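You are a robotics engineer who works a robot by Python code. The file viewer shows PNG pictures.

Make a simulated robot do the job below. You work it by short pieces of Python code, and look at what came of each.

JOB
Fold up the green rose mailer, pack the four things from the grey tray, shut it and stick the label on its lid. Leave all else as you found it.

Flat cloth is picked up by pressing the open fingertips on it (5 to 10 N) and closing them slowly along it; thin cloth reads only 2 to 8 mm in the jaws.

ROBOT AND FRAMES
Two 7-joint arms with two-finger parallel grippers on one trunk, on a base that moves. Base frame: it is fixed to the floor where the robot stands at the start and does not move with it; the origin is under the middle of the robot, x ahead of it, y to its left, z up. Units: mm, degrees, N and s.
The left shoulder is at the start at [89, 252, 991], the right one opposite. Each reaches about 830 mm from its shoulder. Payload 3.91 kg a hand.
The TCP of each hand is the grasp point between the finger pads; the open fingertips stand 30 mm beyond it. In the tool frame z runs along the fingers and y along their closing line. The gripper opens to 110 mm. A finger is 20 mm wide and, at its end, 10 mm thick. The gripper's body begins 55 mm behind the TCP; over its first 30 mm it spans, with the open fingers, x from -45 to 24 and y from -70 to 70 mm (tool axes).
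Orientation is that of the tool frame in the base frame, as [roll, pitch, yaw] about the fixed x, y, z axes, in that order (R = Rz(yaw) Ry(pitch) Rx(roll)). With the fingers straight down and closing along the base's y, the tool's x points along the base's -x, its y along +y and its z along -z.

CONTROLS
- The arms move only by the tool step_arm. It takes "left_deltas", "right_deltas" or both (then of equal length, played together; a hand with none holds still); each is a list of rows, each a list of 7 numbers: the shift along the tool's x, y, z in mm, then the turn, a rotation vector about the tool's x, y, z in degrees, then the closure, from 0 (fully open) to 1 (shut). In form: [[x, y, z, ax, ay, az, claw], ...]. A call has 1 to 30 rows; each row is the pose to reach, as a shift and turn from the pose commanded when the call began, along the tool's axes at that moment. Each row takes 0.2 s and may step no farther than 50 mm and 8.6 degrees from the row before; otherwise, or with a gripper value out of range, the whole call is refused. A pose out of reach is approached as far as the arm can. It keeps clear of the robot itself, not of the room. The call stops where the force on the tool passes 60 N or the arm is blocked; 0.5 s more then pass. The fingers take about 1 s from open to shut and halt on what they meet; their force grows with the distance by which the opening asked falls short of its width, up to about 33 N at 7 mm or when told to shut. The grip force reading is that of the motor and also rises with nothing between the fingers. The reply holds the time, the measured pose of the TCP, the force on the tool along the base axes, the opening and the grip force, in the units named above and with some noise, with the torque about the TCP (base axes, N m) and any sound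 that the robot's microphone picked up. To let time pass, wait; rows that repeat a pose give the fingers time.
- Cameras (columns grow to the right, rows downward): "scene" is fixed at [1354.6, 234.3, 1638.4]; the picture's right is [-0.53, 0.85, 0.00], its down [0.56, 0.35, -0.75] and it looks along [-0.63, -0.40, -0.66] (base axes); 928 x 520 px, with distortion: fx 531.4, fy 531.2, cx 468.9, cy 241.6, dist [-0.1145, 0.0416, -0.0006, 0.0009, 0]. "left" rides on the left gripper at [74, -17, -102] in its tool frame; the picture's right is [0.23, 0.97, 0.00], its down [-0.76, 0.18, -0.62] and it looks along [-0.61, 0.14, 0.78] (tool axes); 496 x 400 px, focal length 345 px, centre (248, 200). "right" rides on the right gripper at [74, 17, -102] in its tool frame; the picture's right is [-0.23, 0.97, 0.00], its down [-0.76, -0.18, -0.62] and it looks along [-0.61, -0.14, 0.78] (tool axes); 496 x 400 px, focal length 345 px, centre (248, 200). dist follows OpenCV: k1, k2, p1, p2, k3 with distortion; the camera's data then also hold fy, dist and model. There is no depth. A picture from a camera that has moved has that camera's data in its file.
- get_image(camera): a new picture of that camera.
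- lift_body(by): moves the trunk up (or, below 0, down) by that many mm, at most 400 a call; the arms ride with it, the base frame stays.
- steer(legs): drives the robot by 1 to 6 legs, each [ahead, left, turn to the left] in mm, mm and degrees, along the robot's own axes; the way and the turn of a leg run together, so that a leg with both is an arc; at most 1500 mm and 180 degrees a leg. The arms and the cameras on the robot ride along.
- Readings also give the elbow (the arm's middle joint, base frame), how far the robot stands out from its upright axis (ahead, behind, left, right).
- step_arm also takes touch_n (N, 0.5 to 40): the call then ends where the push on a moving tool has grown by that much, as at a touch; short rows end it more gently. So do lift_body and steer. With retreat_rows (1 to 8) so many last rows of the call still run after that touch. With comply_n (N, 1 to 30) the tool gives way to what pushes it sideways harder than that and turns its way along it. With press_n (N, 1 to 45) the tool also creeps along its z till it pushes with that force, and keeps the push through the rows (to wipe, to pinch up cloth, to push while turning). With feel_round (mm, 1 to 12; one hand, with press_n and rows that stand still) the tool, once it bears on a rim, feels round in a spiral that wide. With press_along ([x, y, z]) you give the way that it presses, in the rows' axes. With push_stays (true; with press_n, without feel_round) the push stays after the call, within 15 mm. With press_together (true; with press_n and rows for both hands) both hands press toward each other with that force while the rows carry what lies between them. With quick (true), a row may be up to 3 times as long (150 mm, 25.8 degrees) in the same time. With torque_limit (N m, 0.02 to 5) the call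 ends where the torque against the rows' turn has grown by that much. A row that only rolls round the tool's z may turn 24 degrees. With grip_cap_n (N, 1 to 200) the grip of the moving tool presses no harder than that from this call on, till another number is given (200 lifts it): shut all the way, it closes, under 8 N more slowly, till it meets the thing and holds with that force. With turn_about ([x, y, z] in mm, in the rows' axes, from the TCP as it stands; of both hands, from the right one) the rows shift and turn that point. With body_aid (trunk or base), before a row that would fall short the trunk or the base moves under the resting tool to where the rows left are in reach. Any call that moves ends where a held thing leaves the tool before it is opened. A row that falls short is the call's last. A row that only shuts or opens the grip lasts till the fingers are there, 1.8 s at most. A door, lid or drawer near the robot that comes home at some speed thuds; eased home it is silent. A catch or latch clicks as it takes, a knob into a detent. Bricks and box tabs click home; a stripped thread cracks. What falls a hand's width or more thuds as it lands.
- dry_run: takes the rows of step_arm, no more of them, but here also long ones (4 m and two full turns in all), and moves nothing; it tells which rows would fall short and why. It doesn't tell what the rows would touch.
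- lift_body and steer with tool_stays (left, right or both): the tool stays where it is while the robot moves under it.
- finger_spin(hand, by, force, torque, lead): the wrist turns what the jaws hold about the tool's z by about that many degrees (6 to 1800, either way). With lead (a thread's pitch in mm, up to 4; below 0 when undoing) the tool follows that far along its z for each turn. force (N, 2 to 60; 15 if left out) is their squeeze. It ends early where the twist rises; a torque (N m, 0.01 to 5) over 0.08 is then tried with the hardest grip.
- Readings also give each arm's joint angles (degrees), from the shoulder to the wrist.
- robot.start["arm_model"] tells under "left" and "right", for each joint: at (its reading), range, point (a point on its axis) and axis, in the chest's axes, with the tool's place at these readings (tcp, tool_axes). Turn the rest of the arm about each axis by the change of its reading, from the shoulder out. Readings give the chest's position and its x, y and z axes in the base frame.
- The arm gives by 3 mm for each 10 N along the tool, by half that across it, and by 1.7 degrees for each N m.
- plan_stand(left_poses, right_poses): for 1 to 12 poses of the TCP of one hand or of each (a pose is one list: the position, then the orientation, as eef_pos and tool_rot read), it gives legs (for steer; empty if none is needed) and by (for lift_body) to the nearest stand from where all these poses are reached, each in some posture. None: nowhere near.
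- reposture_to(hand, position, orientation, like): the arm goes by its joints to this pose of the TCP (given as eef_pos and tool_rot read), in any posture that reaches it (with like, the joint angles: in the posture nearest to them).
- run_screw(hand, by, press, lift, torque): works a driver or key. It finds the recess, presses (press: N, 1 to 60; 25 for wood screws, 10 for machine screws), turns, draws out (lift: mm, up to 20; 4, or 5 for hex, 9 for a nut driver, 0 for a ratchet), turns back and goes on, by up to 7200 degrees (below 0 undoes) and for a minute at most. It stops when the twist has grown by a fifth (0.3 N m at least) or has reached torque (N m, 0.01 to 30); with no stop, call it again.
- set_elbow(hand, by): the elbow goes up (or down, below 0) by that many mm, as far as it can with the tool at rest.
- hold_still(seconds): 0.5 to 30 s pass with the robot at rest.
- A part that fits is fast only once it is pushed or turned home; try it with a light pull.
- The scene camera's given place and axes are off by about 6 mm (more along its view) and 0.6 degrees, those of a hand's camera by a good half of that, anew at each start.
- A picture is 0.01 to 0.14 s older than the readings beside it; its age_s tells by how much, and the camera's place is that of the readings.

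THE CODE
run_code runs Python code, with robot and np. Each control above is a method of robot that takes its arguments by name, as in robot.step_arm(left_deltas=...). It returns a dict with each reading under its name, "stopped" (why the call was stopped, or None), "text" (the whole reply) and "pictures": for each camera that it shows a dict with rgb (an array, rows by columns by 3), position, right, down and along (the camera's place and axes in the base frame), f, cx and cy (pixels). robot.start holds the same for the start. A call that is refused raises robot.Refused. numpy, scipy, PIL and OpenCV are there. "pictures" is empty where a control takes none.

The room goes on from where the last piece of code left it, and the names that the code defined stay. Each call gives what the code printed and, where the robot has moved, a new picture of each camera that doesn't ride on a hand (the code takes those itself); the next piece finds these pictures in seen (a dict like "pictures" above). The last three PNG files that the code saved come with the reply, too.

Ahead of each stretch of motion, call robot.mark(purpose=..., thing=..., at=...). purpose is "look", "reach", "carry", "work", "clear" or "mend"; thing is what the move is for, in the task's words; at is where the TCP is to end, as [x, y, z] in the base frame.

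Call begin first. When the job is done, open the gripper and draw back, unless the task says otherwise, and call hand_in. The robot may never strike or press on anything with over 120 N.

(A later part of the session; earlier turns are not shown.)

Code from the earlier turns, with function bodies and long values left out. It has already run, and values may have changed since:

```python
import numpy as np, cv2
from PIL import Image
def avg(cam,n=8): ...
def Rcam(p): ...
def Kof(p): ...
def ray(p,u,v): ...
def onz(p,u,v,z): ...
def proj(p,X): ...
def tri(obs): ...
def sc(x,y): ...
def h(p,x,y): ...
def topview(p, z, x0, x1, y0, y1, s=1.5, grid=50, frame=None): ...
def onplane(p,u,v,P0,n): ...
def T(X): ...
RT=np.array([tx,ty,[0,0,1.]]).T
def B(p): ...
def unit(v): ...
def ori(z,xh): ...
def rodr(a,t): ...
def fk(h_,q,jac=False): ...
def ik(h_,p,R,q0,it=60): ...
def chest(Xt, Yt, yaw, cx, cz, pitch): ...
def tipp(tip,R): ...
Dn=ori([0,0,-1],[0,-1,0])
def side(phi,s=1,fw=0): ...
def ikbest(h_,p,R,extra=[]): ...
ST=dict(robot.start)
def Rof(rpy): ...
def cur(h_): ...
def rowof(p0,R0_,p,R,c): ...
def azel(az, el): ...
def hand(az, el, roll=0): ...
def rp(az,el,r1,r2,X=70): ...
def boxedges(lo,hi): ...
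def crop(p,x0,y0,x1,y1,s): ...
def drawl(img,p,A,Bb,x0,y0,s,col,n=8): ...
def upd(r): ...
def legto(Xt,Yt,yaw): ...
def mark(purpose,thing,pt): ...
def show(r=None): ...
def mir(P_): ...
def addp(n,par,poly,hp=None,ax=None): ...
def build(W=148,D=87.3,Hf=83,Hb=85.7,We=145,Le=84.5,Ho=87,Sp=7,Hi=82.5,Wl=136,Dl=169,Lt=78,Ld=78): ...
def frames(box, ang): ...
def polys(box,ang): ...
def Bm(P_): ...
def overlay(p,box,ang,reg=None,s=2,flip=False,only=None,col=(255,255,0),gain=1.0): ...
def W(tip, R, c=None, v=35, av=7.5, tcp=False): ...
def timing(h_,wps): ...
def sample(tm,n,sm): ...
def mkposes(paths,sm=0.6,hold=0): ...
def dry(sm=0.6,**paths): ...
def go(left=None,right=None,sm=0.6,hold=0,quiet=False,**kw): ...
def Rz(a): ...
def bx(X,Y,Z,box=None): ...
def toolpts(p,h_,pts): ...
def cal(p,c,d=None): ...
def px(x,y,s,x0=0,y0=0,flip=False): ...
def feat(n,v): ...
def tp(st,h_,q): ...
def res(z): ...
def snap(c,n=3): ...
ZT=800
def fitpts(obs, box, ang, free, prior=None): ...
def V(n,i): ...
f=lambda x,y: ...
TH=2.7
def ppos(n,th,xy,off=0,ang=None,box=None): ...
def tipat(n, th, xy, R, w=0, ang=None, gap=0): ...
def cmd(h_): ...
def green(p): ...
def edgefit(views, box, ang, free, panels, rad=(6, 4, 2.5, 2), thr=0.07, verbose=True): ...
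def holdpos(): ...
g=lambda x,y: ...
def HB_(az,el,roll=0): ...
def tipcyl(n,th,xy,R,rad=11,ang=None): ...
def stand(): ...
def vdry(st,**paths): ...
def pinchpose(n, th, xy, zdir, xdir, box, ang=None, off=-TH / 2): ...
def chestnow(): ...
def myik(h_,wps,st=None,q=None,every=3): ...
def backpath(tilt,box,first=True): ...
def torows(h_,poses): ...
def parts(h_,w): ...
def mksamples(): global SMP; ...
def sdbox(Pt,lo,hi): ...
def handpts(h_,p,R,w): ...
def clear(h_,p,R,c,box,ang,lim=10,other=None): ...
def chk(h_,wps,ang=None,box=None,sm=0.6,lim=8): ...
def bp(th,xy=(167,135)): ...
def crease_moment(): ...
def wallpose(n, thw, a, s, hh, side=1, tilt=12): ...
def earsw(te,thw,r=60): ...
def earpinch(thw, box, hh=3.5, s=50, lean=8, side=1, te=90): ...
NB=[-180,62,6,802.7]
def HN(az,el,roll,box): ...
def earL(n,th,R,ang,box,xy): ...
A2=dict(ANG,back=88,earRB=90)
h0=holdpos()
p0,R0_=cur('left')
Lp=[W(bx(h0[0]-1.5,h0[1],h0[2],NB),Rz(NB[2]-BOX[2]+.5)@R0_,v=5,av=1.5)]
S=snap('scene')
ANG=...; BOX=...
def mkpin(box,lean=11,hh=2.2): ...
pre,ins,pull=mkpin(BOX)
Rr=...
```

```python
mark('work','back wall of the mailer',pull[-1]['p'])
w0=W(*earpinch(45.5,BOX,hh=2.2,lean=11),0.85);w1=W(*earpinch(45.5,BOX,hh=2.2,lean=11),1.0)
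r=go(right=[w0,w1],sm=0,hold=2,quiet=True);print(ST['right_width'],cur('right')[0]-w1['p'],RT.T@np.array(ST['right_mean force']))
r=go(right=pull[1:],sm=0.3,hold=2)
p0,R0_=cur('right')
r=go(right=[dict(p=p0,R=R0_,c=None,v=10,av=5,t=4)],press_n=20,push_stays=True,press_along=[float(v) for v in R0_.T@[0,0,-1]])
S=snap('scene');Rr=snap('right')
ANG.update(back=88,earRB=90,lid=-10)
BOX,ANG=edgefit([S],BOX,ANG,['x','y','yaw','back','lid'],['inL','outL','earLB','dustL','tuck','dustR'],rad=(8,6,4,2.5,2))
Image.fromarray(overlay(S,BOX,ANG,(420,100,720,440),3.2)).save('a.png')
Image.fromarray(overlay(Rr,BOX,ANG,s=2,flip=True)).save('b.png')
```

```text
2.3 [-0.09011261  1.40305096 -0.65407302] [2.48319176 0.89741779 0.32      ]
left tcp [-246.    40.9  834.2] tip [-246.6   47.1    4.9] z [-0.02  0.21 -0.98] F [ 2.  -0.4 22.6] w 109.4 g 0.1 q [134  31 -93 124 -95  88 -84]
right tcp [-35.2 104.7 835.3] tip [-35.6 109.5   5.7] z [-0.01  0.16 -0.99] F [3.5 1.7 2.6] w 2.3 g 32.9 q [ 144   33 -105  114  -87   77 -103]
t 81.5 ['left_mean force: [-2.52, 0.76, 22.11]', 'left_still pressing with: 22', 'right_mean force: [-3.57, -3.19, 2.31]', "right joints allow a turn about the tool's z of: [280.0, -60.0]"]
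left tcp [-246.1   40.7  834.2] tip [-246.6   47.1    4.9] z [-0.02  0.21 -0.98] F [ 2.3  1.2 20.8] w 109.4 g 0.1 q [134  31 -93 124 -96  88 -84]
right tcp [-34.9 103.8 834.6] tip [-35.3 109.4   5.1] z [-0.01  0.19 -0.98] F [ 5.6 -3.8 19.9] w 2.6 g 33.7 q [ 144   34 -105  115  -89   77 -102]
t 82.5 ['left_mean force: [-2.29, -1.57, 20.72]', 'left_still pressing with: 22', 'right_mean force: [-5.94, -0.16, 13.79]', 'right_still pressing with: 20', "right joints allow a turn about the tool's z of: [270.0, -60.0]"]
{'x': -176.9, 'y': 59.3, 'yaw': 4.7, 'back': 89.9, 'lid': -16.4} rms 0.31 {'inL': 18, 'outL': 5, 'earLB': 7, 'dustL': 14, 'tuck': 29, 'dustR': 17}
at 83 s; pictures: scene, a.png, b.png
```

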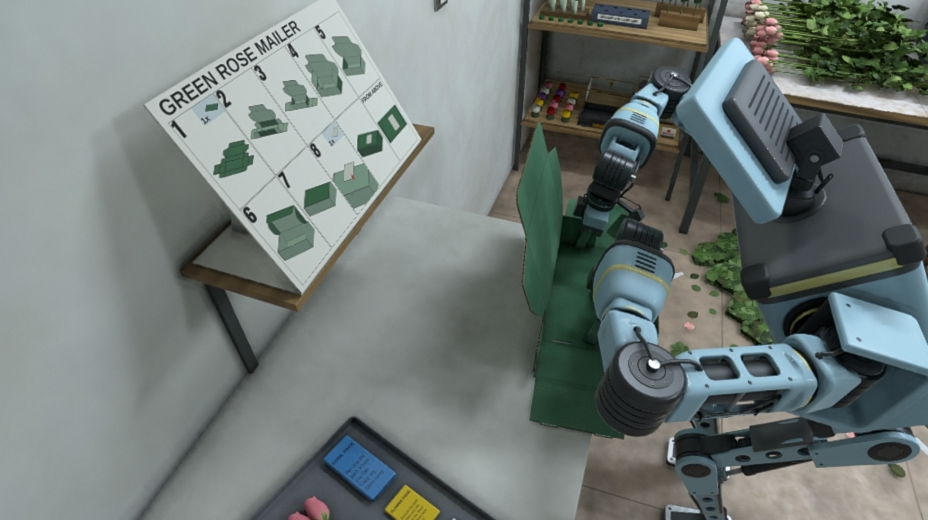

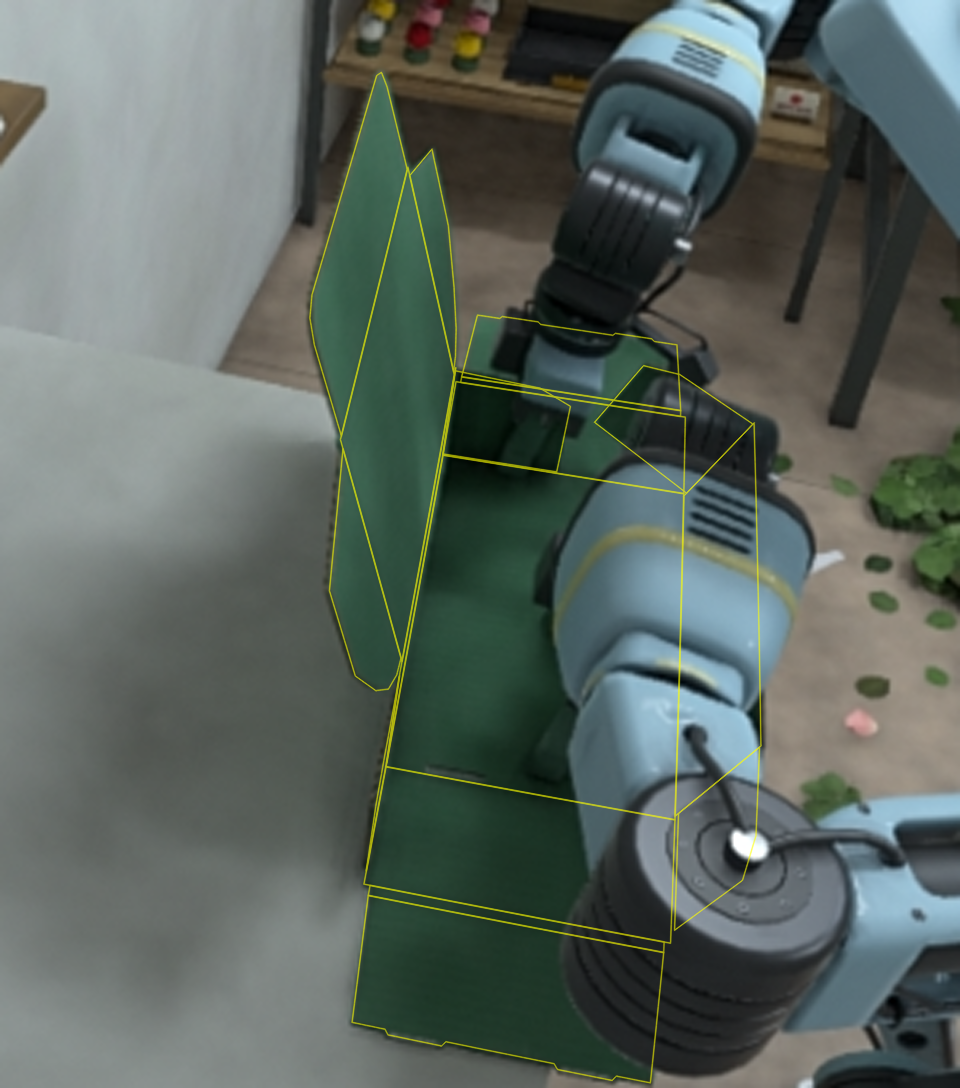

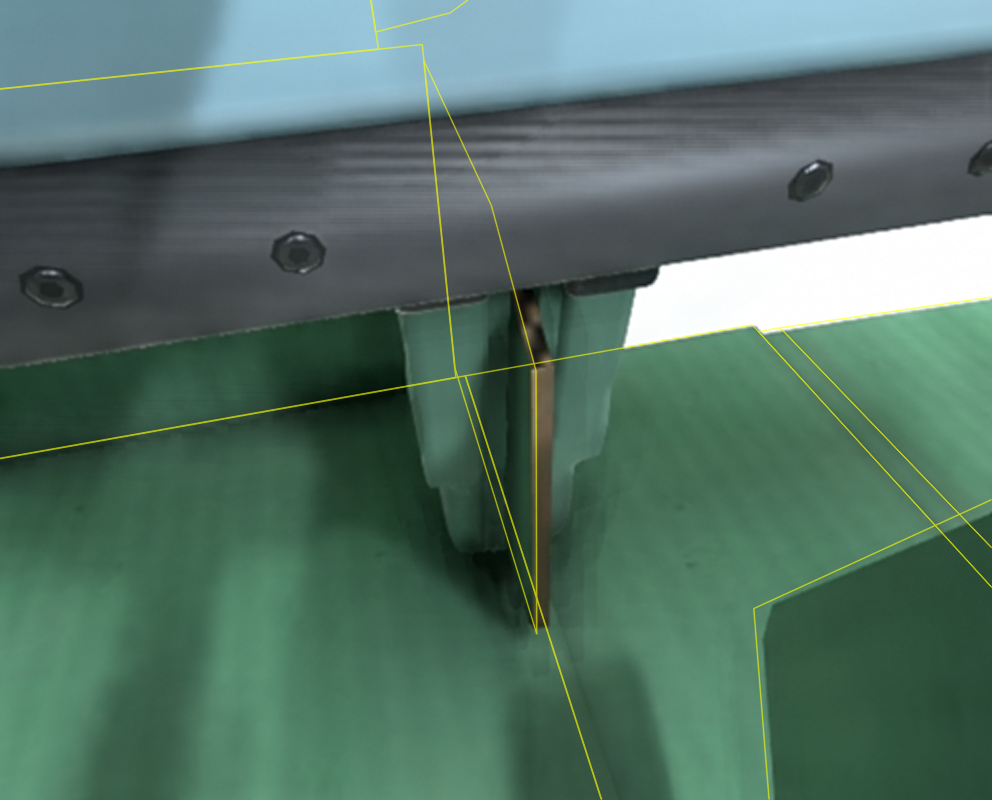

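```python
RLs=HN(-90,25,90,BOX)
def earsweep(n,R,hh,r=60,ths=None,ang=None):
    sy=1 if n[-1]=='B' else -1;sd=1 if n[-2]=='R' else -1
    return [W(tipat(n,th,(sd*(144+r),sy*(87.6+hh)),R,ang=ang),R,v=17) for th in ths]
h0=holdpos();p0,R0_=cur('left')
lead=[W(bx(h0[0],h0[1]-8,50),R0_,0.2,v=25),W(bx(-190,15,100),HN(-90,60,90,BOX),0.8),W(bx(-256,85,55),RLs,1.0),W(bx(-240,112,45),RLs)]
ths=list(range(-8,140,12))+[143]
sw=earsweep('earLB',RLs,42,ths=ths)
chk('left',lead,lim=8)
for th,w in zip(ths,sw): print(th,clear('left',w['p'],w['R'],1,BOX,dict(ANG,earLB=th)))
out=earsweep('earLB',RLs,42,ths=(120,95,70));out=[dict(w,v=24) for w in out]+[W(bx(-255,-10,70),RLs,v=30)]
dry(left=lead+sw+out)
```

```text
-8 {'fing:earLB': -4}
4 {'fing:earLB': 0}
16 {'fing:earLB': 1}
28 {'fing:earLB': 1}
40 {'fing:earLB': 1}
52 {'fing:earLB': 1}
64 {'fing:earLB': 1}
76 {'fing:earLB': 1}
88 {'fing:earLB': 1}
100 {'fing:earLB': 1}
112 {'fing:earLB': 2}
124 {'fing:earLB': 2}
136 {'fing:earLB': 2}
143 {'fing:earLB': 2}
dry 31 every row is in reach
at 83 s; pictures: scene
```

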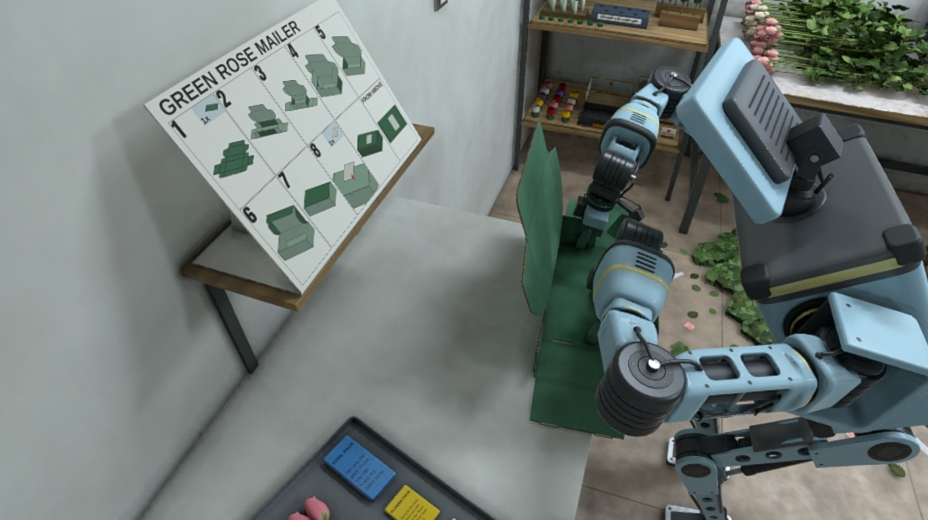

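```python
mark('reach','left back ear of the mailer',lead[-1]['p'])
r=go(left=lead,sm=0.6,quiet=True)
if not r['stopped']:
    mark('work','left back ear of the mailer',out[-1]['p'])
    r=go(left=sw[1:]+[dict(sw[-1],t=1)]+out,sm=0.35)
S=snap('scene');Ll=snap('left')
ANG.update(earLB=75)
BOX,ANG=edgefit([S],BOX,ANG,['x','y','yaw','lid'],['inL','outL','dustL','tuck','dustR','inR'],rad=(8,6,4,2.5,2))
Image.fromarray(overlay(S,BOX,ANG,(420,100,720,440),3.2)).save('a.png')
Image.fromarray(overlay(Ll,BOX,ANG,s=2,flip=True)).save('b.png')
```

```text
left tcp [-459.5   29.8  881.1] tip [-432.5   32.    68.3] z [ 0.9   0.07 -0.43] F [ 0.8 -0.5 -0.7] w 0.1 g 25.7 q [ 102   86  -68  112  -30   64 -170]
right tcp [-38.3 104.3 834.6] tip [-38.8 109.7   5.1] z [-0.02  0.18 -0.98] F [ 1.6 -1.1 20.1] w 2.3 g 32.8 q [ 144   33 -105  114  -89   77 -102]
t 90.4 ['right_still pressing with: 20', "left joints allow a turn about the tool's z of: [0.0, -340.0]"]
{'x': -171.1, 'y': 46.7, 'yaw': 9.5, 'lid': -16.2} rms 0.25 {'inL': 11, 'outL': 11, 'dustL': 14, 'tuck': 28, 'dustR': 9, 'inR': 7}
at 90 s; pictures: scene, a.png, b.png
```

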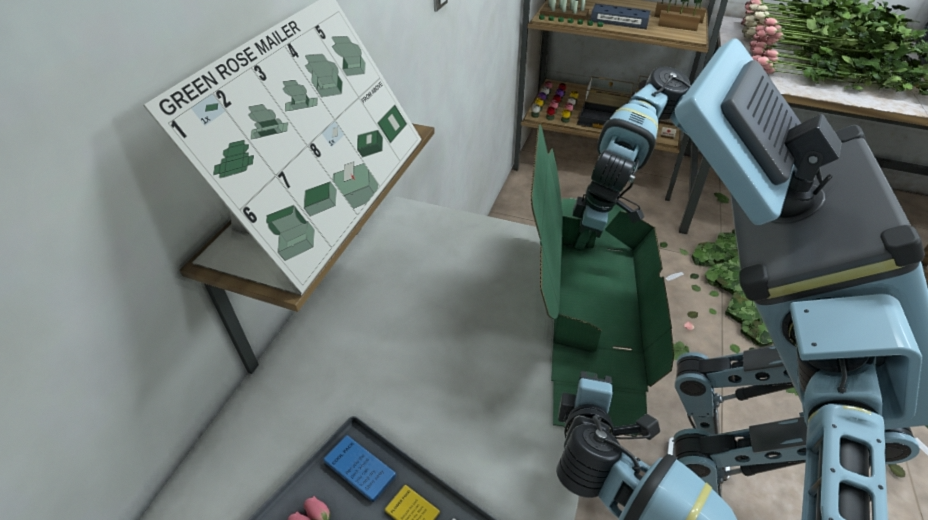

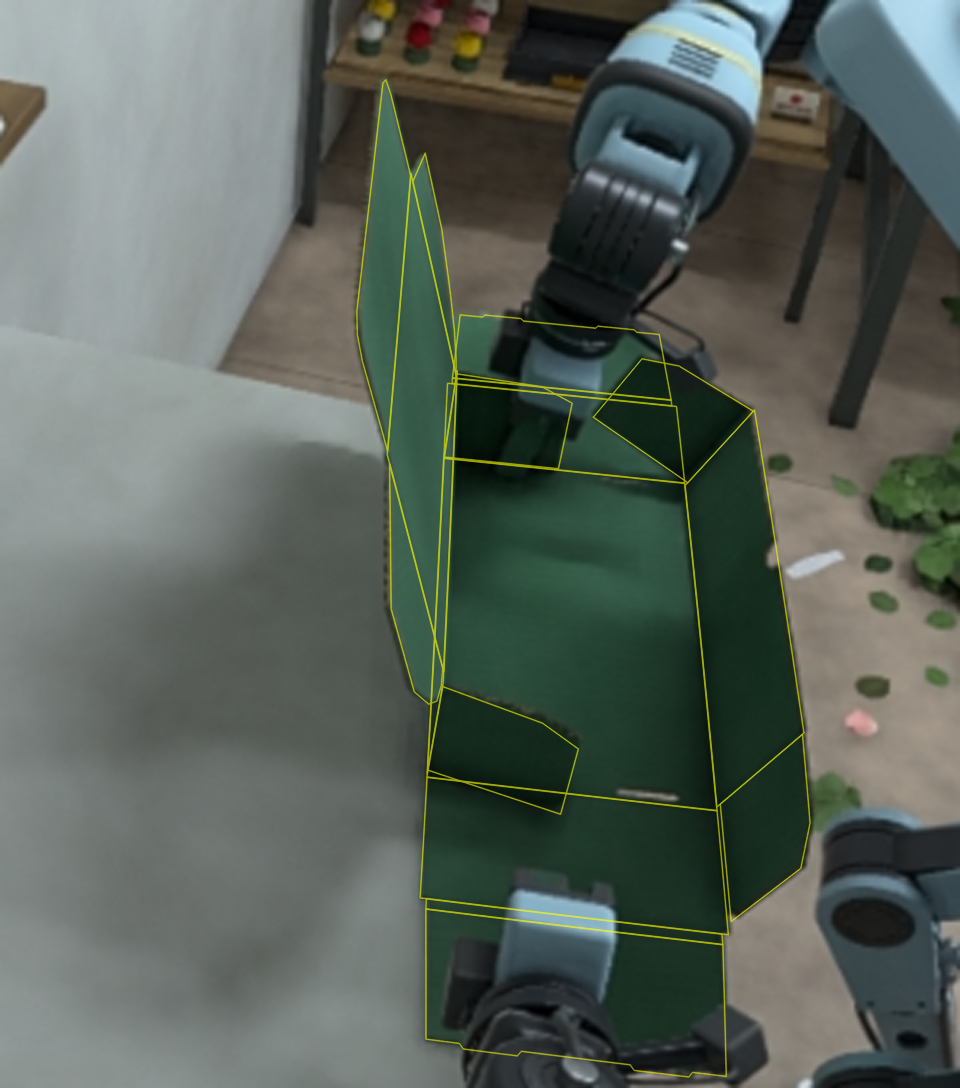

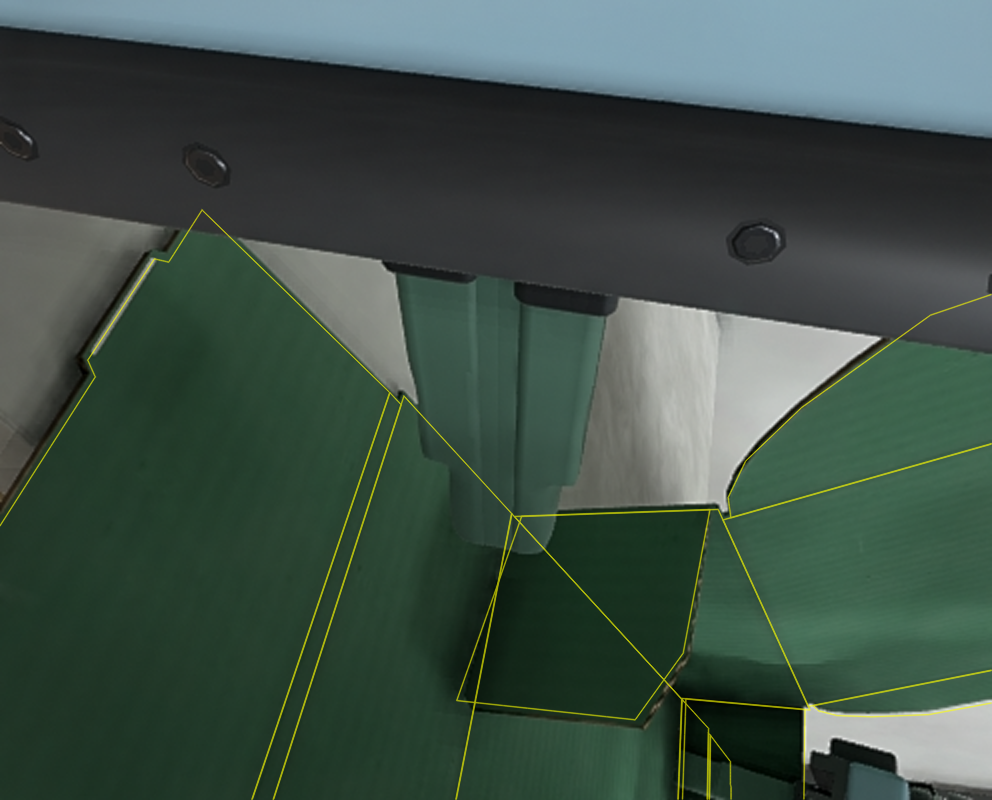

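```python
ANG.update(earLB=77,earRB=86)
def sideR(sd,e,az_off=0,box=None):
    # hand pointing inward, e degrees down; closing in the X-Z plane, camera toward the robot
    box=box or BOX;return Rz(box[2])@hand(sd*(90-az_off),e,-sd*90)
def raise_path(sd,Y,box=None,r=58):
    n='outR' if sd>0 else 'outL';out=[]
    for ph,e,ao in [(-22,18,38),(-10,18,38),(5,17,36),(20,14,30),(35,11,22),(50,8,14),(65,5,7),(78,3,2),(89,2,0)]:
        R_=sideR(sd,e,ao,box);c,nn=ppos(n,ph,(sd*(146.7+r),Y),-TH,box=box)
        out.append((ph,W(c-R_[:,0]*9*np.clip(nn@R_[:,0]*4,-1,1)-R_[:,1]*8*np.clip(nn@R_[:,1]*4,-1,1),R_,1.0,v=14,av=6)))
    return out
def straddle(sd,psi,Y,zA,rB=57,box=None,xA=148.3,emax=90):
    # A's inner corner on the outer wall, B's on the inner panel; psi: inner panel from upright
    box=box or BOX;ps=np.radians(psi)
    sp=np.array([146.7-7*np.sin(ps/2),88.5+7*np.cos(ps/2)])
    PB=sp+rB*np.array([-np.sin(ps),np.cos(ps)])+1.4*np.array([np.cos(ps),np.sin(ps)]);PA=np.array([xA,zA])
    d=PB-PA;w=np.linalg.norm(d);e=np.degrees(np.arctan2(-d[0],d[1]));m=(PA+PB)/2
    return W(bx(sd*m[0],Y,m[1],box),sideR(sd,e,0,box),float(np.clip(1-w/110,0,1)),v=12,av=6.5),e,w
def roll_path(sd,Y,box=None):
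    out=[]
    for psi,zA,rB in [(0,50,55),(20,50,55),(40,49,56),(60,48,57),(80,47,58),(100,45,58),(120,42,58),(135,39,58),(150,34,59),(163,30,60),(172,28,61)]:
        w,e,wd=straddle(sd,psi,Y,zA,rB,box);out.append((psi,w,e,wd))
    return out
def sideang(sd,ph,psi):
    n='R' if sd>0 else 'L';return {'out'+n:ph,'sp'+n:psi/2,'in'+n:psi/2}
A3=dict(ANG,earLF=77)
rp_=raise_path(-1,-64);ro_=roll_path(-1,-64)
for ph,w in rp_: print(ph,clear('left',w['p'],w['R'],1,BOX,dict(A3,**sideang(-1,max(0,ph),0)),lim=12))
for psi,w,e,wd in ro_: print(psi,round(e),round(wd),clear('left',w['p'],w['R'],w['c'],BOX,dict(A3,earLF=90,earLB=90,front=75,**sideang(-1,90,psi)),lim=10))
RLs=HN(-90,30,90,BOX)
ths=list(range(-14,140,12))+[146]
swF=earsweep('earLF',RLs,42,r=64,ths=ths)
for st in [(-150,-500,2),(-200,-500,2),(-200,-470,-5)]:
    print(st);vdry(st,left=[W(bx(-255,-135,50),RLs)]+swF+[W(bx(-230,-120,40),RLs)]+[w for _,w in rp_]+[w[1] for w in ro_])
```

```text
-22 {'fing:outL': 1, 'fing:spL': 3, 'fing:inL': 7, 'body:inL': 4}
-10 {'fing:outL': -8, 'fing:spL': -4, 'fing:inL': 0, 'body:inL': 3}
5 {'fing:outL': -4, 'fing:spL': -3, 'fing:inL': -1, 'body:inL': -2}
20 {'fing:outL': -5, 'fing:spL': -5, 'fing:inL': -4, 'body:inL': 0}
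35 {'fing:outL': 1, 'fing:spL': 5, 'fing:inL': 7, 'body:inL': -5}
50 {'fing:outL': 1}
65 {'fing:outL': 1}
78 {'fing:earLF': 5, 'fing:outL': 1}
89 {'fing:earLF': -3, 'fing:outL': 1}
0 0 101 {'fing:earLF': 3, 'fing:outL': 0, 'fing:inL': 0}
20 12 100 {'fing:earLF': 3, 'fing:outL': 1, 'fing:inL': 0}
40 23 98 {'fing:earLF': 4, 'fing:outL': 2, 'fing:inL': -1}
60 35 93 {'fing:earLF': 3, 'fing:outL': 3, 'fing:inL': 1}
80 47 86 {'fing:earLF': 3, 'fing:outL': 3, 'fing:inL': 1}
100 59 75 {'fing:earLF': 3, 'fing:outL': 3, 'fing:inL': 1}
120 69 63 {'fing:earLF': 3, 'fing:outL': 0, 'fing:inL': 1}
135 76 52 {'fing:earLF': 4, 'fing:outL': 1, 'fing:inL': 1}
150 81 40 {'fing:earLF': 3, 'fing:outL': 1, 'fing:spL': 10, 'fing:inL': 1}
163 85 28 {'fing:earLF': 3, 'fing:outL': 1, 'fing:spL': 7, 'fing:inL': 1}
172 88 18 {'fing:earLF': 3, 'fing:outL': 0, 'fing:spL': 4, 'fing:inL': 1}
(-150, -500, 2)
dry 54 every row is in reach
(-200, -500, 2)
dry 56 left hand would fall short: row 25, 26, 27, 28, 29, 30 (row 25: joint 1, 5 at its end (1 is at the shoulder); short by 2.0 mm and 3.0 degrees; another posture of the arm reaches the last pose; with body_aid the robot looks for a place from which the rows are in reach)
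(-200, -470, -5)
dry 56 left hand would fall short: row 3, 4, 12, 13, 14, 15, 16, 17, 18, 19, 20, 21, 22, 23, 24 (row 3: joint 4 at its end (1 is at the shoulder); short by 12.0 mm and 1.0 degrees; another posture of the arm reaches the last pose; with body_aid the robot looks for a place from which the rows are in reach)
at 90 s; pictures: scene
```

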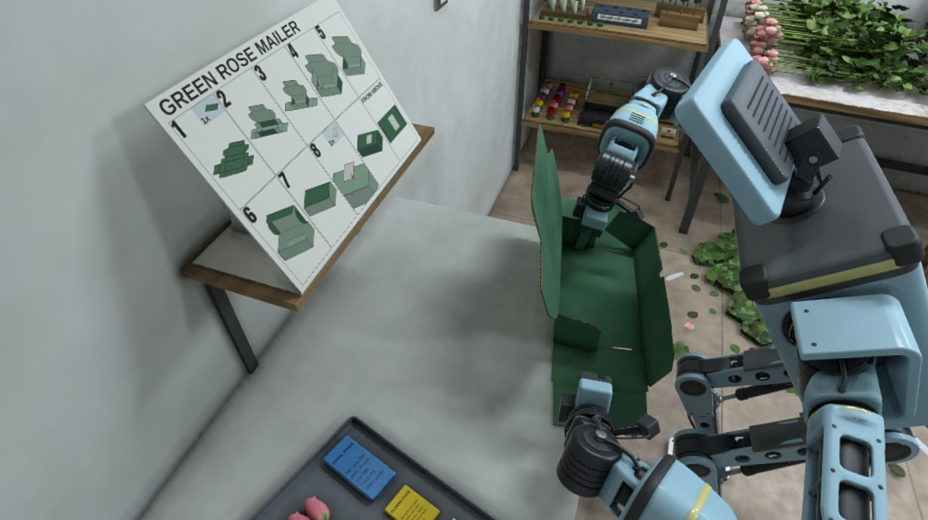

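```python
leg=legto(-140,-508,2);print(leg)
mark('reach','left front ear of the mailer',cur('left')[0]+[0,-110,0])
r=upd(robot.steer(legs=[leg],tool_stays='right'));show(r);print(stand())
S=snap('scene');Ll=snap('left');Rr=snap('right')
BOX,ANG=edgefit([S],BOX,ANG,['x','y','yaw','lid','front'],['inL','outL','dustL','tuck','dustR','inR','front','earLF'],rad=(8,6,4,2.5,2))
Image.fromarray(overlay(S,BOX,ANG,(420,100,720,440),3.2)).save('a.png')
Image.fromarray(np.hstack([overlay(Ll,BOX,ANG,s=1.8,flip=True),overlay(Rr,BOX,ANG,s=1.8,flip=True)])).save('b.png')
```

```text
[-110.8477558328528, 8.10077658926453, 0.0]
left tcp [-463.6  -78.9  880.3] tip [-436.5  -76.7   67.5] z [ 0.9   0.07 -0.43] F [-1.  -0.3  0.4] w 0.1 g 26.1 q [ 101   86  -69  112  -30   64 -170]
right tcp [-36.9 104.9 834.3] tip [-37.6 110.1   4.8] z [-0.02  0.17 -0.98] F [-1.9 -5.5 18.6] w 2.3 g 33.3 q [ 140   27 -104   88  -86   76 -122]
t 93.2 ['right_still pressing with: 20']
[-143.51290678 -503.84551758    2.2       ]
{'x': -169.6, 'y': 47.6, 'yaw': 10.0, 'lid': -16.2, 'front': 67.7} rms 0.25 {'inL': 14, 'outL': 11, 'dustL': 11, 'tuck': 28, 'dustR': 9, 'inR': 8, 'front': 23, 'earLF': 9}
at 93 s; pictures: scene, a.png, b.png
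```

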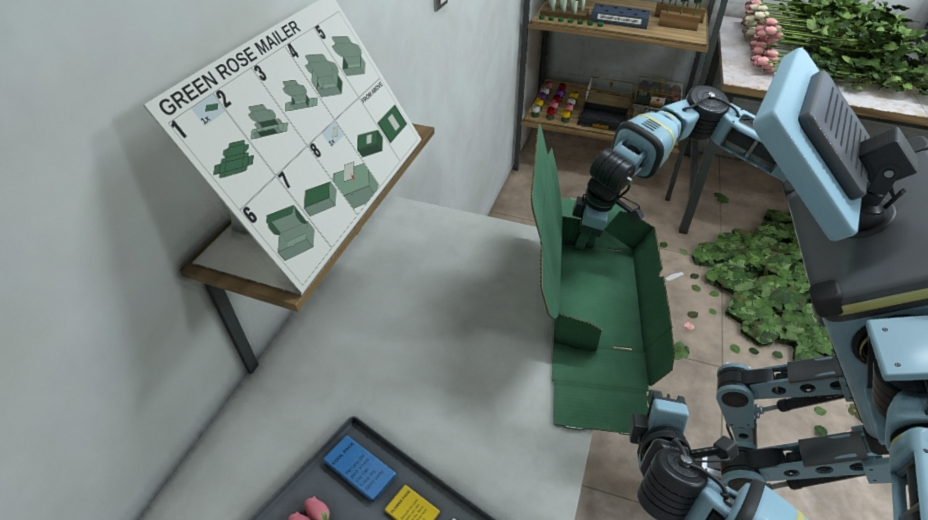

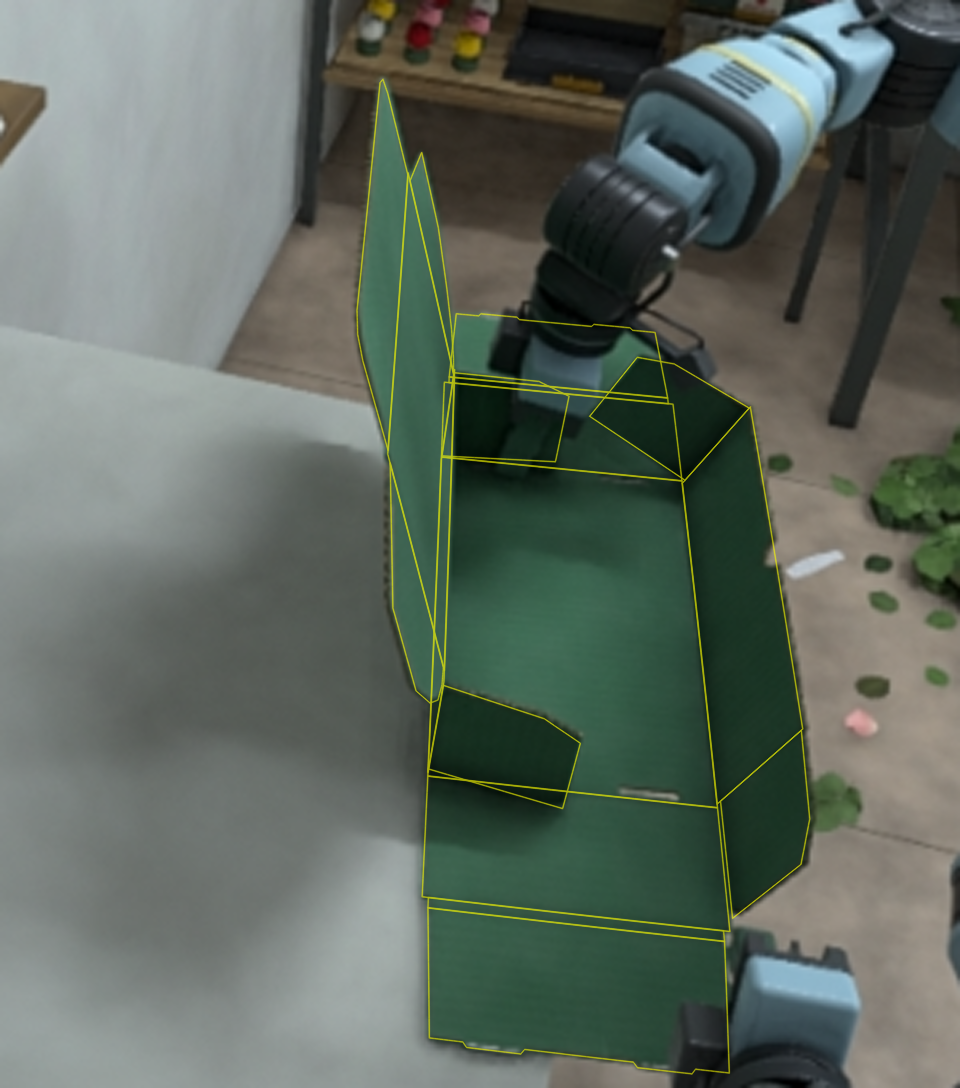

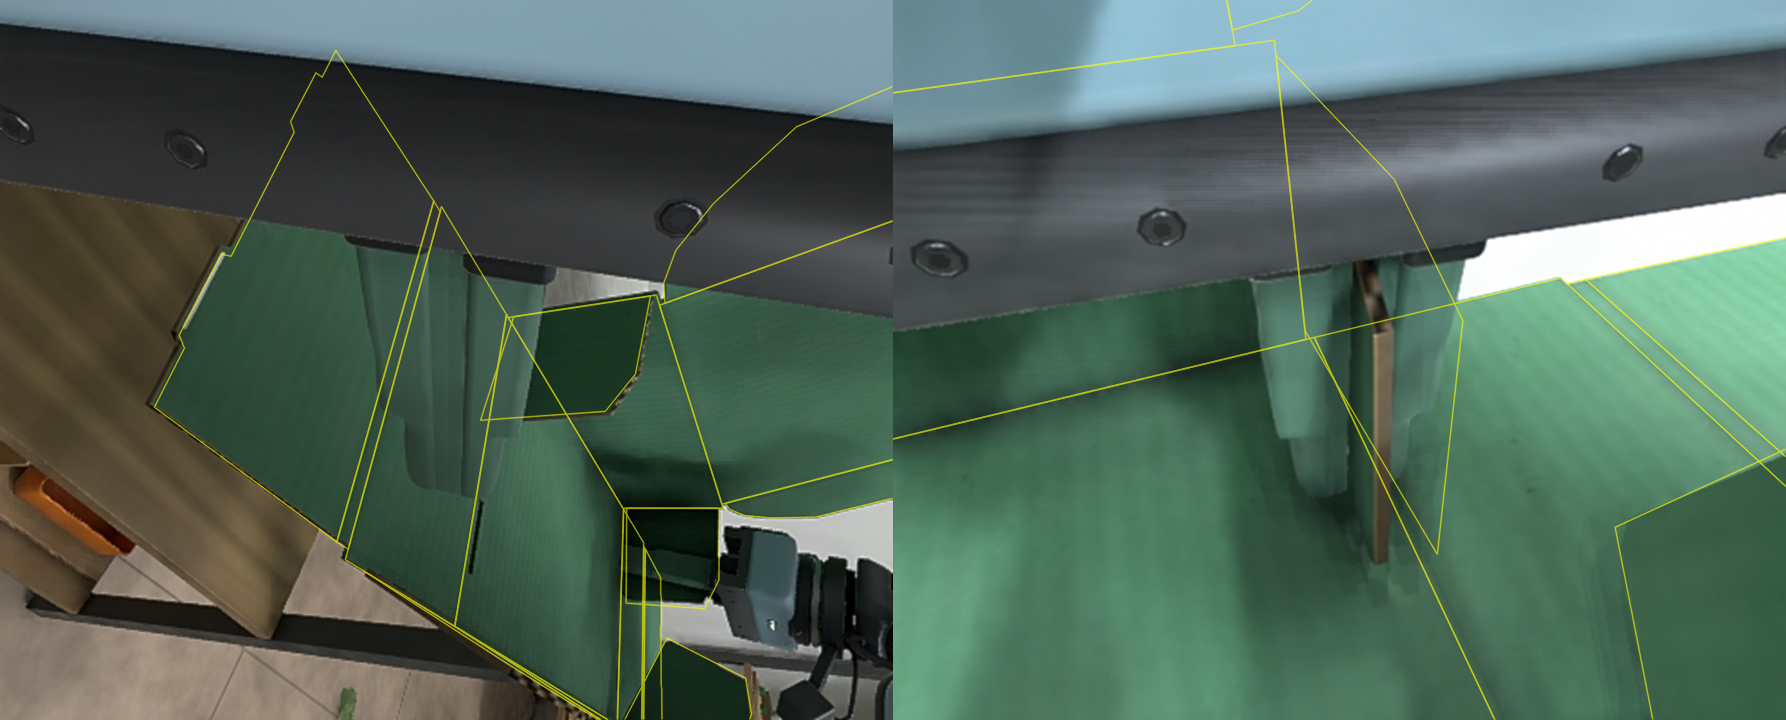

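```python
ANG.update(earRB=95)
RLs=HN(-85,28,90,BOX)
ths=list(range(0,140,12))+[148]
lead=[W(bx(-262,-124,48),RLs,v=25),W(bx(-222,-128,40),RLs,v=22)]
swF=earsweep('earLF',RLs,42,r=62,ths=ths)
out=[dict(w,v=24) for w in earsweep('earLF',RLs,42,r=62,ths=(122,96,70))]+[W(bx(-205,-95,62),RLs,v=28)]
chk('left',lead,lim=6)
if dry(left=lead+swF+out):
    mark('work','left front ear of the mailer',out[-1]['p'])
    r=go(left=lead+swF+[dict(swF[-1],t=1)]+out,sm=0.35)
    S=snap('scene');Ll=snap('left')
    ANG.update(earLF=75)
    BOX,ANG=edgefit([S],BOX,ANG,['x','y','yaw','lid','front'],['inL','outL','dustL','tuck','dustR','inR','front'],rad=(12,8,6,4,2.5,2))
    Image.fromarray(overlay(S,BOX,ANG,(420,100,720,440),3.2)).save('a.png')
    Image.fromarray(overlay(Ll,BOX,ANG,s=2,flip=True)).save('b.png')
```

```text
dry 21 every row is in reach
left tcp [-377.9  -90.   875.7] tip [-352.2  -83.2   61.6] z [ 0.85  0.22 -0.47] F [0.1 0.8 0.9] w 0.1 g 25.6 q [  98   84  -66  130  -48   41 -145]
right tcp [-36.9 105.2 834.2] tip [-37.5 110.5   4.7] z [-0.02  0.18 -0.98] F [ 0.2 -5.1 20.8] w 2.3 g 32.9 q [ 140   27 -104   88  -86   76 -122]
t 98.0 ['right_still pressing with: 20', "left joints allow a turn about the tool's z of: [30.0, -320.0]"]
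{'x': -169.8, 'y': 48.1, 'yaw': 9.8, 'lid': -16.2, 'front': 67.9} rms 0.26 {'inL': 24, 'outL': 14, 'dustL': 13, 'tuck': 28, 'dustR': 9, 'inR': 8, 'front': 28}
at 98 s; pictures: scene, a.png, b.png
```

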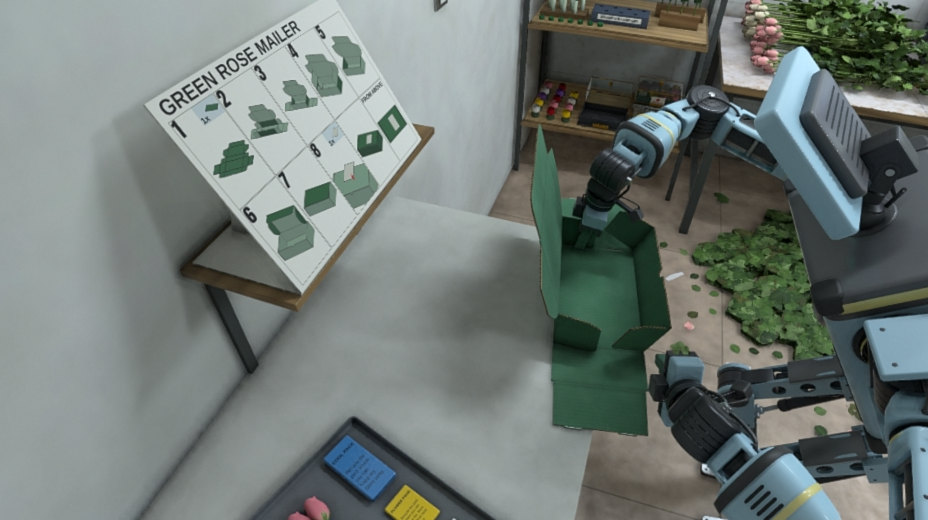

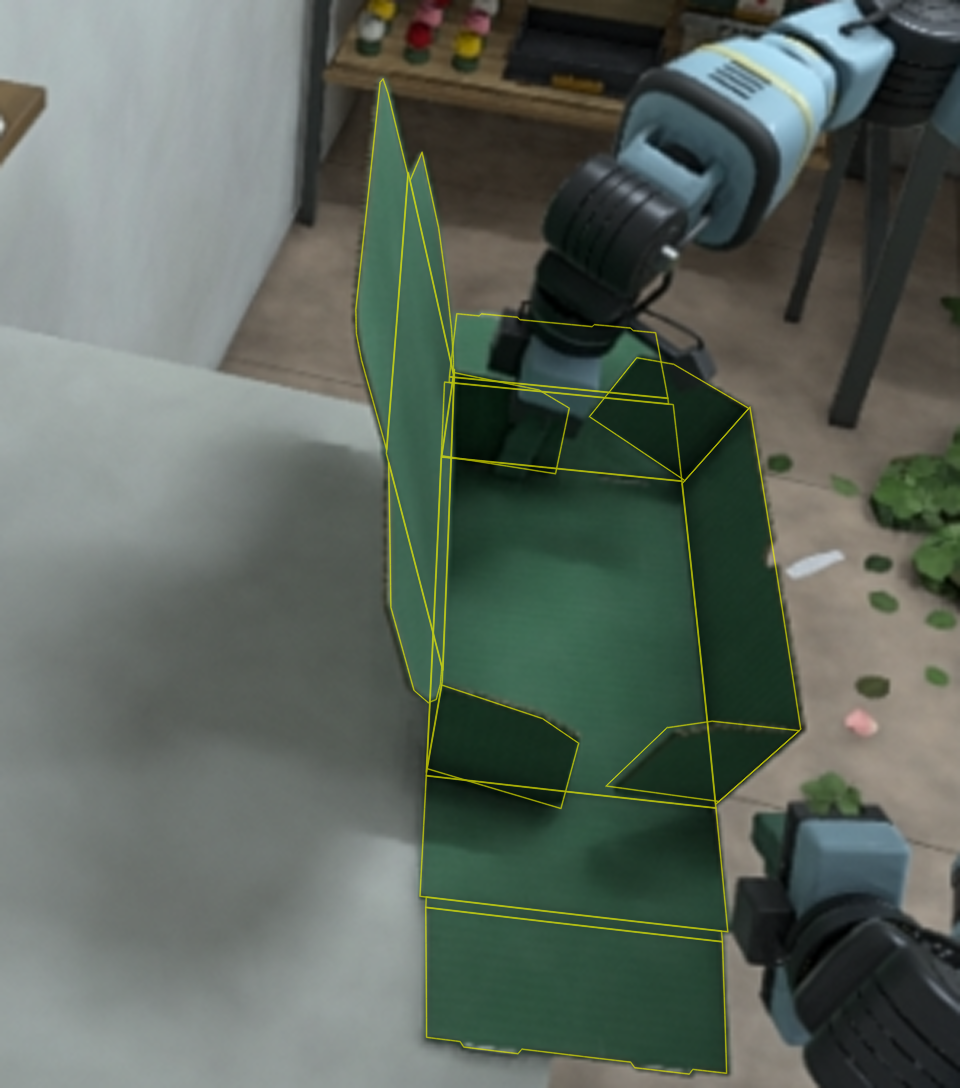

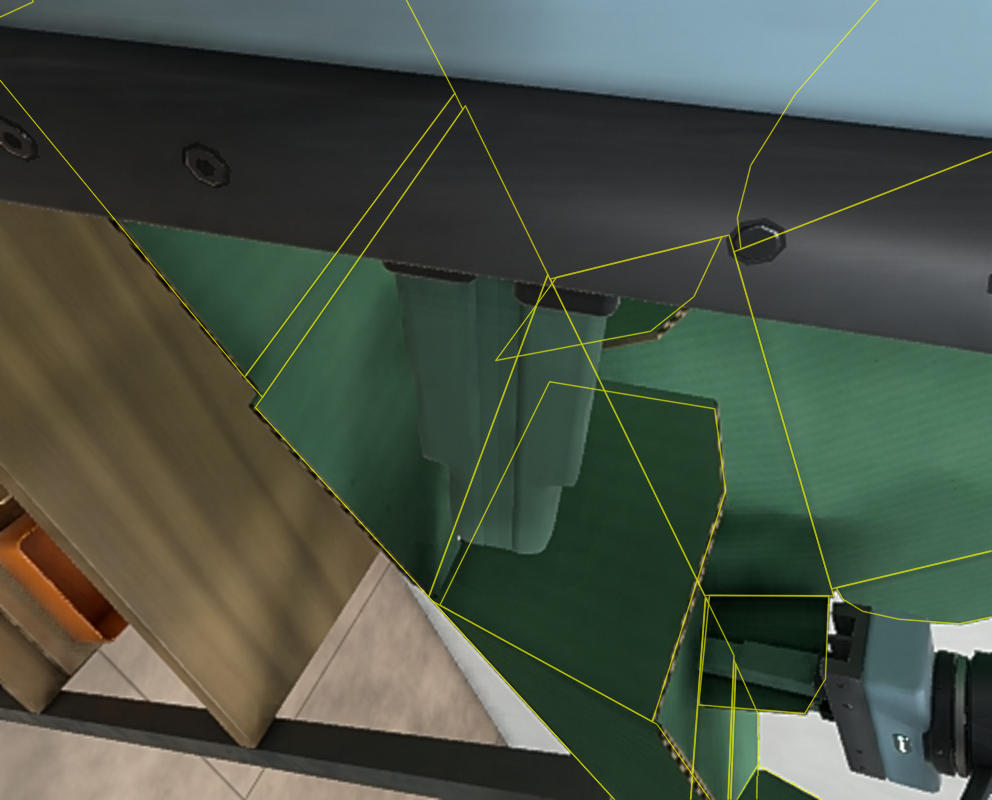

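```python
ANG.update(earLF=77,earLB=80)
YS=-62
rp_=raise_path(-1,YS)
R0s=sideR(-1,18,38)
lead=[W(bx(-212,-112,22),sideR(-1,22,24),v=24),W(bx(-212,-104,-24),R0s,v=22),W(bx(-206,-82,-33),R0s,v=18)]
chk('left',lead+[rp_[0][1]],sm=0.4,lim=6)
first=[w for ph,w in rp_ if ph<=50]
if dry(left=lead+[w for _,w in rp_]):
    mark('work','left side wall of the mailer',rp_[-1][1]['p'])
    r=go(left=lead+first,sm=0.4,hold=2)
    S=snap('scene');Ll=snap('left')
    a=dict(ANG,**sideang(-1,50,0))
    Image.fromarray(overlay(S,BOX,a,(480,180,720,460),4)).save('a.png')
    Image.fromarray(overlay(Ll,BOX,a,s=2,flip=True)).save('b.png')
```

```text
7 [-196.  -70.  -29.] {'fing:outL': 1, 'fing:spL': 2, 'fing:inL': 5, 'body:inL': 2}
dry 17 every row is in reach
left tcp [-381.4  -49.4  840.6] tip [-354.7  -36.4   36.4] z [ 0.89  0.43 -0.14] F [-16.   -6.4  -5.6] w 0.1 g 25.9 q [  36   44    4  124  -72   54 -140]
right tcp [-34.4 108.6 835.2] tip [-36.8 113.4   5.7] z [-0.08  0.16 -0.98] F [ 8.3  4.1 20. ] w 3.3 g 32.6 q [ 139   28 -103   88  -84   75 -123]
t 103.4 ['left_mean force: [13.77, 9.95, -5.34]', 'right_mean force: [-7.0, -5.51, 19.7]', 'right_still pressing with: 20', "left joints allow a turn about the tool's z of: [30.0, -360.0]"]
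at 103 s; pictures: scene, a.png, b.png
```

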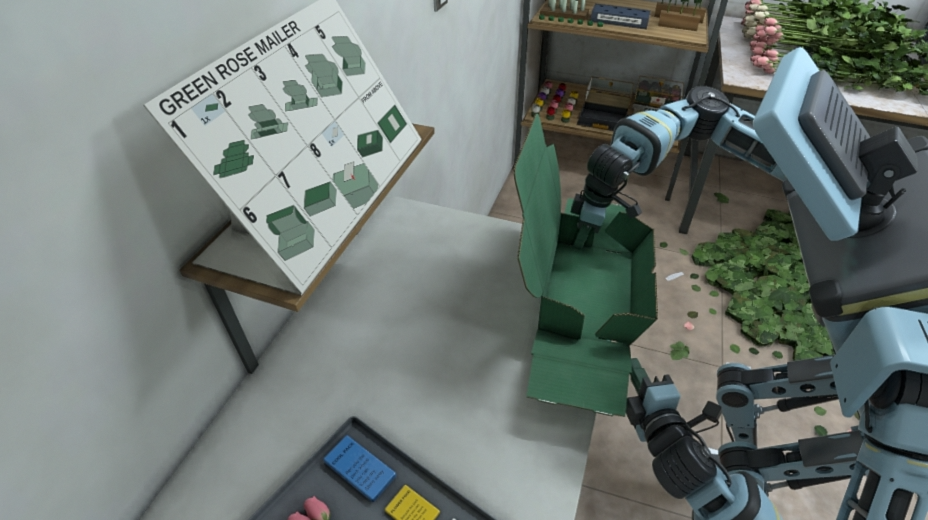

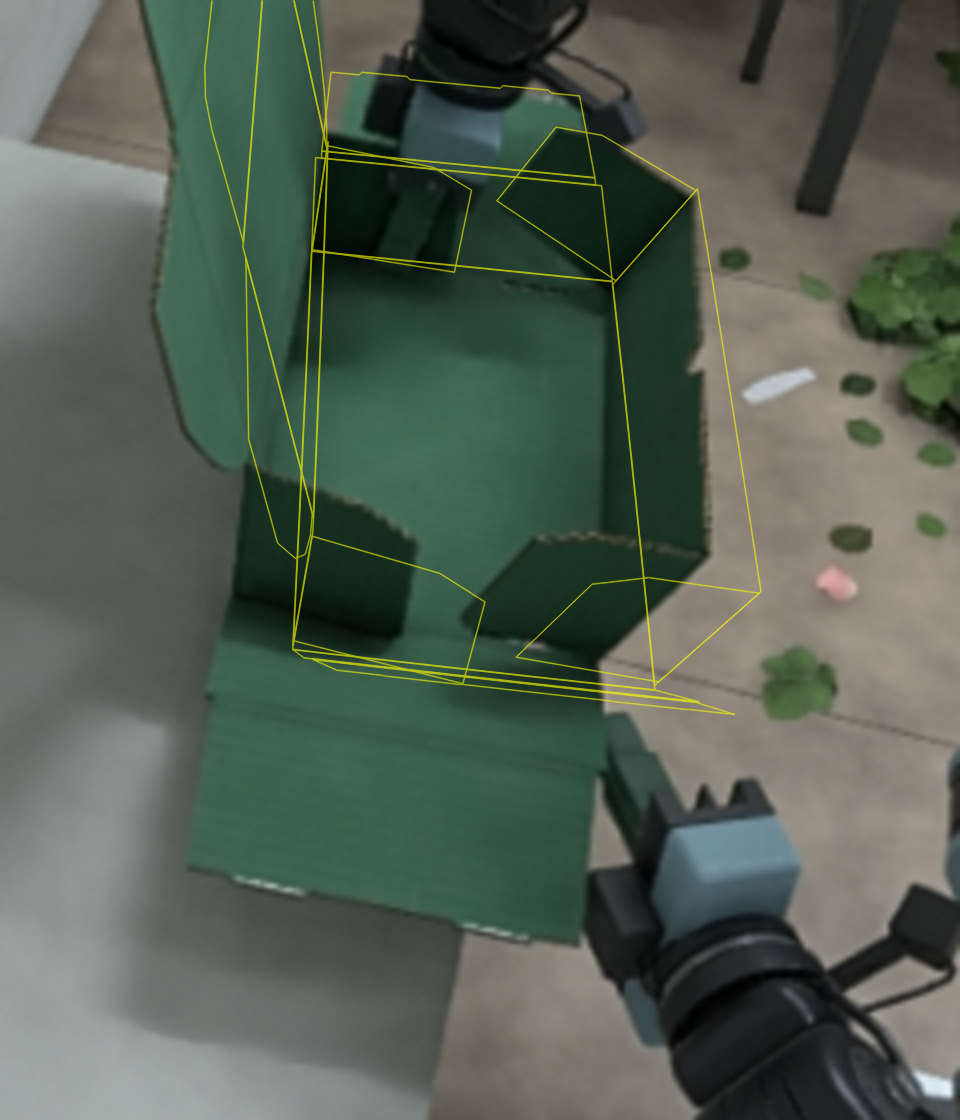

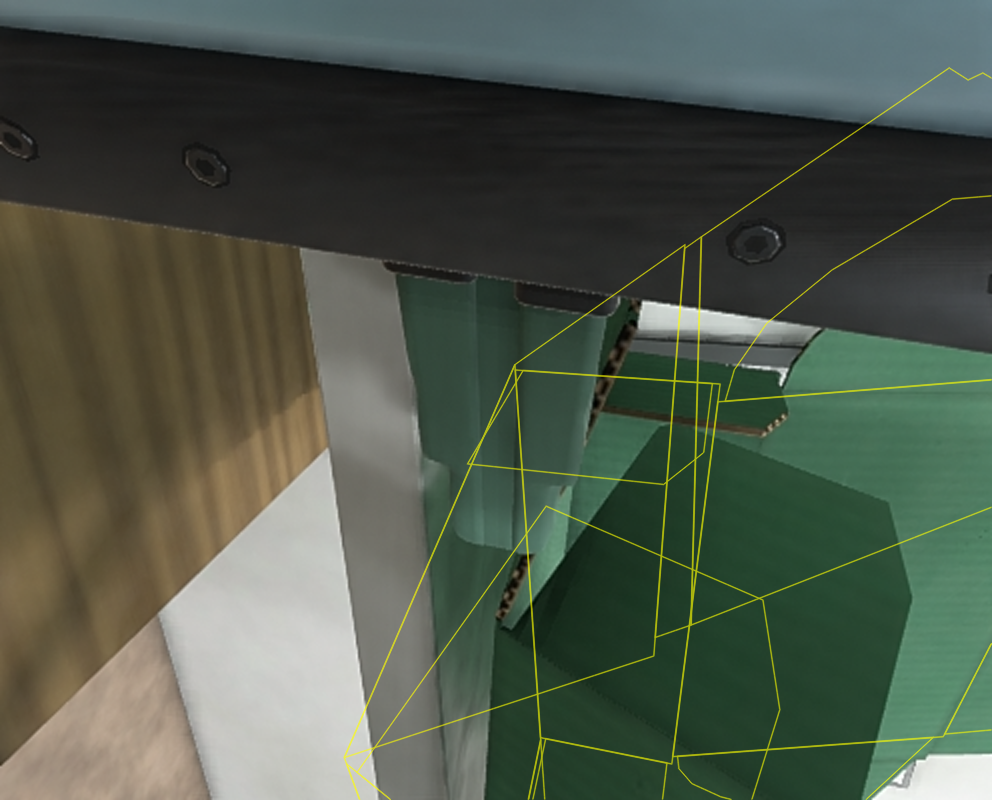

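```python
p0,R0_=cur('left');t0=p0+30*R0_[:,2]-[0,0,ZT]
back=[W(t0+[-7,-3,-8],R0_,v=5),W(t0+[-14,-8,-24],R0_,v=7),W(t0+[-22,-22,-42],R0_,v=10),W(t0+[-26,-40,-45],R0_,v=12)]
mark('mend','left side wall of the mailer',back[-1]['p'])
r=go(left=back,sm=0.3,hold=2)
S=snap('scene');Ll=snap('left');Rr=snap('right')
BOX,ANG=edgefit([S],[-172,65,2,802.7],ANG,['x','y','yaw','lid','front','back'],['inL','outL','dustL','tuck','dustR','inR','front'],rad=(14,10,8,6,4,2.5,2))
Image.fromarray(overlay(S,BOX,ANG,(420,100,720,440),3.2)).save('a.png')
Image.fromarray(np.hstack([overlay(Ll,BOX,ANG,s=1.8,flip=True),overlay(Rr,BOX,ANG,s=1.8,flip=True)])).save('b.png')
```

```text
left tcp [-402.2  -88.5  798.3] tip [-375.   -76.4   -5.9] z [ 0.91  0.4  -0.14] F [-0.3  0.4  0.3] w 0.1 g 25.5 q [  23   41   12  123  -67   59 -152]
right tcp [-35.6 107.5 833.8] tip [-36.  112.7   4.3] z [-0.02  0.17 -0.98] F [ 1.   2.4 19.8] w 2.5 g 32.9 q [ 140   27 -104   88  -86   77 -121]
t 105.7 ['left_mean force: [0.18, 0.35, -0.2]', 'right_mean force: [-1.33, -2.13, 18.88]', 'right_still pressing with: 20', "left joints allow a turn about the tool's z of: [20.0, -360.0]"]
{'x': -176.3, 'y': 62.7, 'yaw': 4.7, 'lid': -15.7, 'front': 68.0, 'back': 89.5} rms 0.27 {'inL': 24, 'outL': 14, 'dustL': 15, 'tuck': 29, 'dustR': 17, 'inR': 11, 'front': 29}
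at 106 s; pictures: scene, a.png, b.png
```

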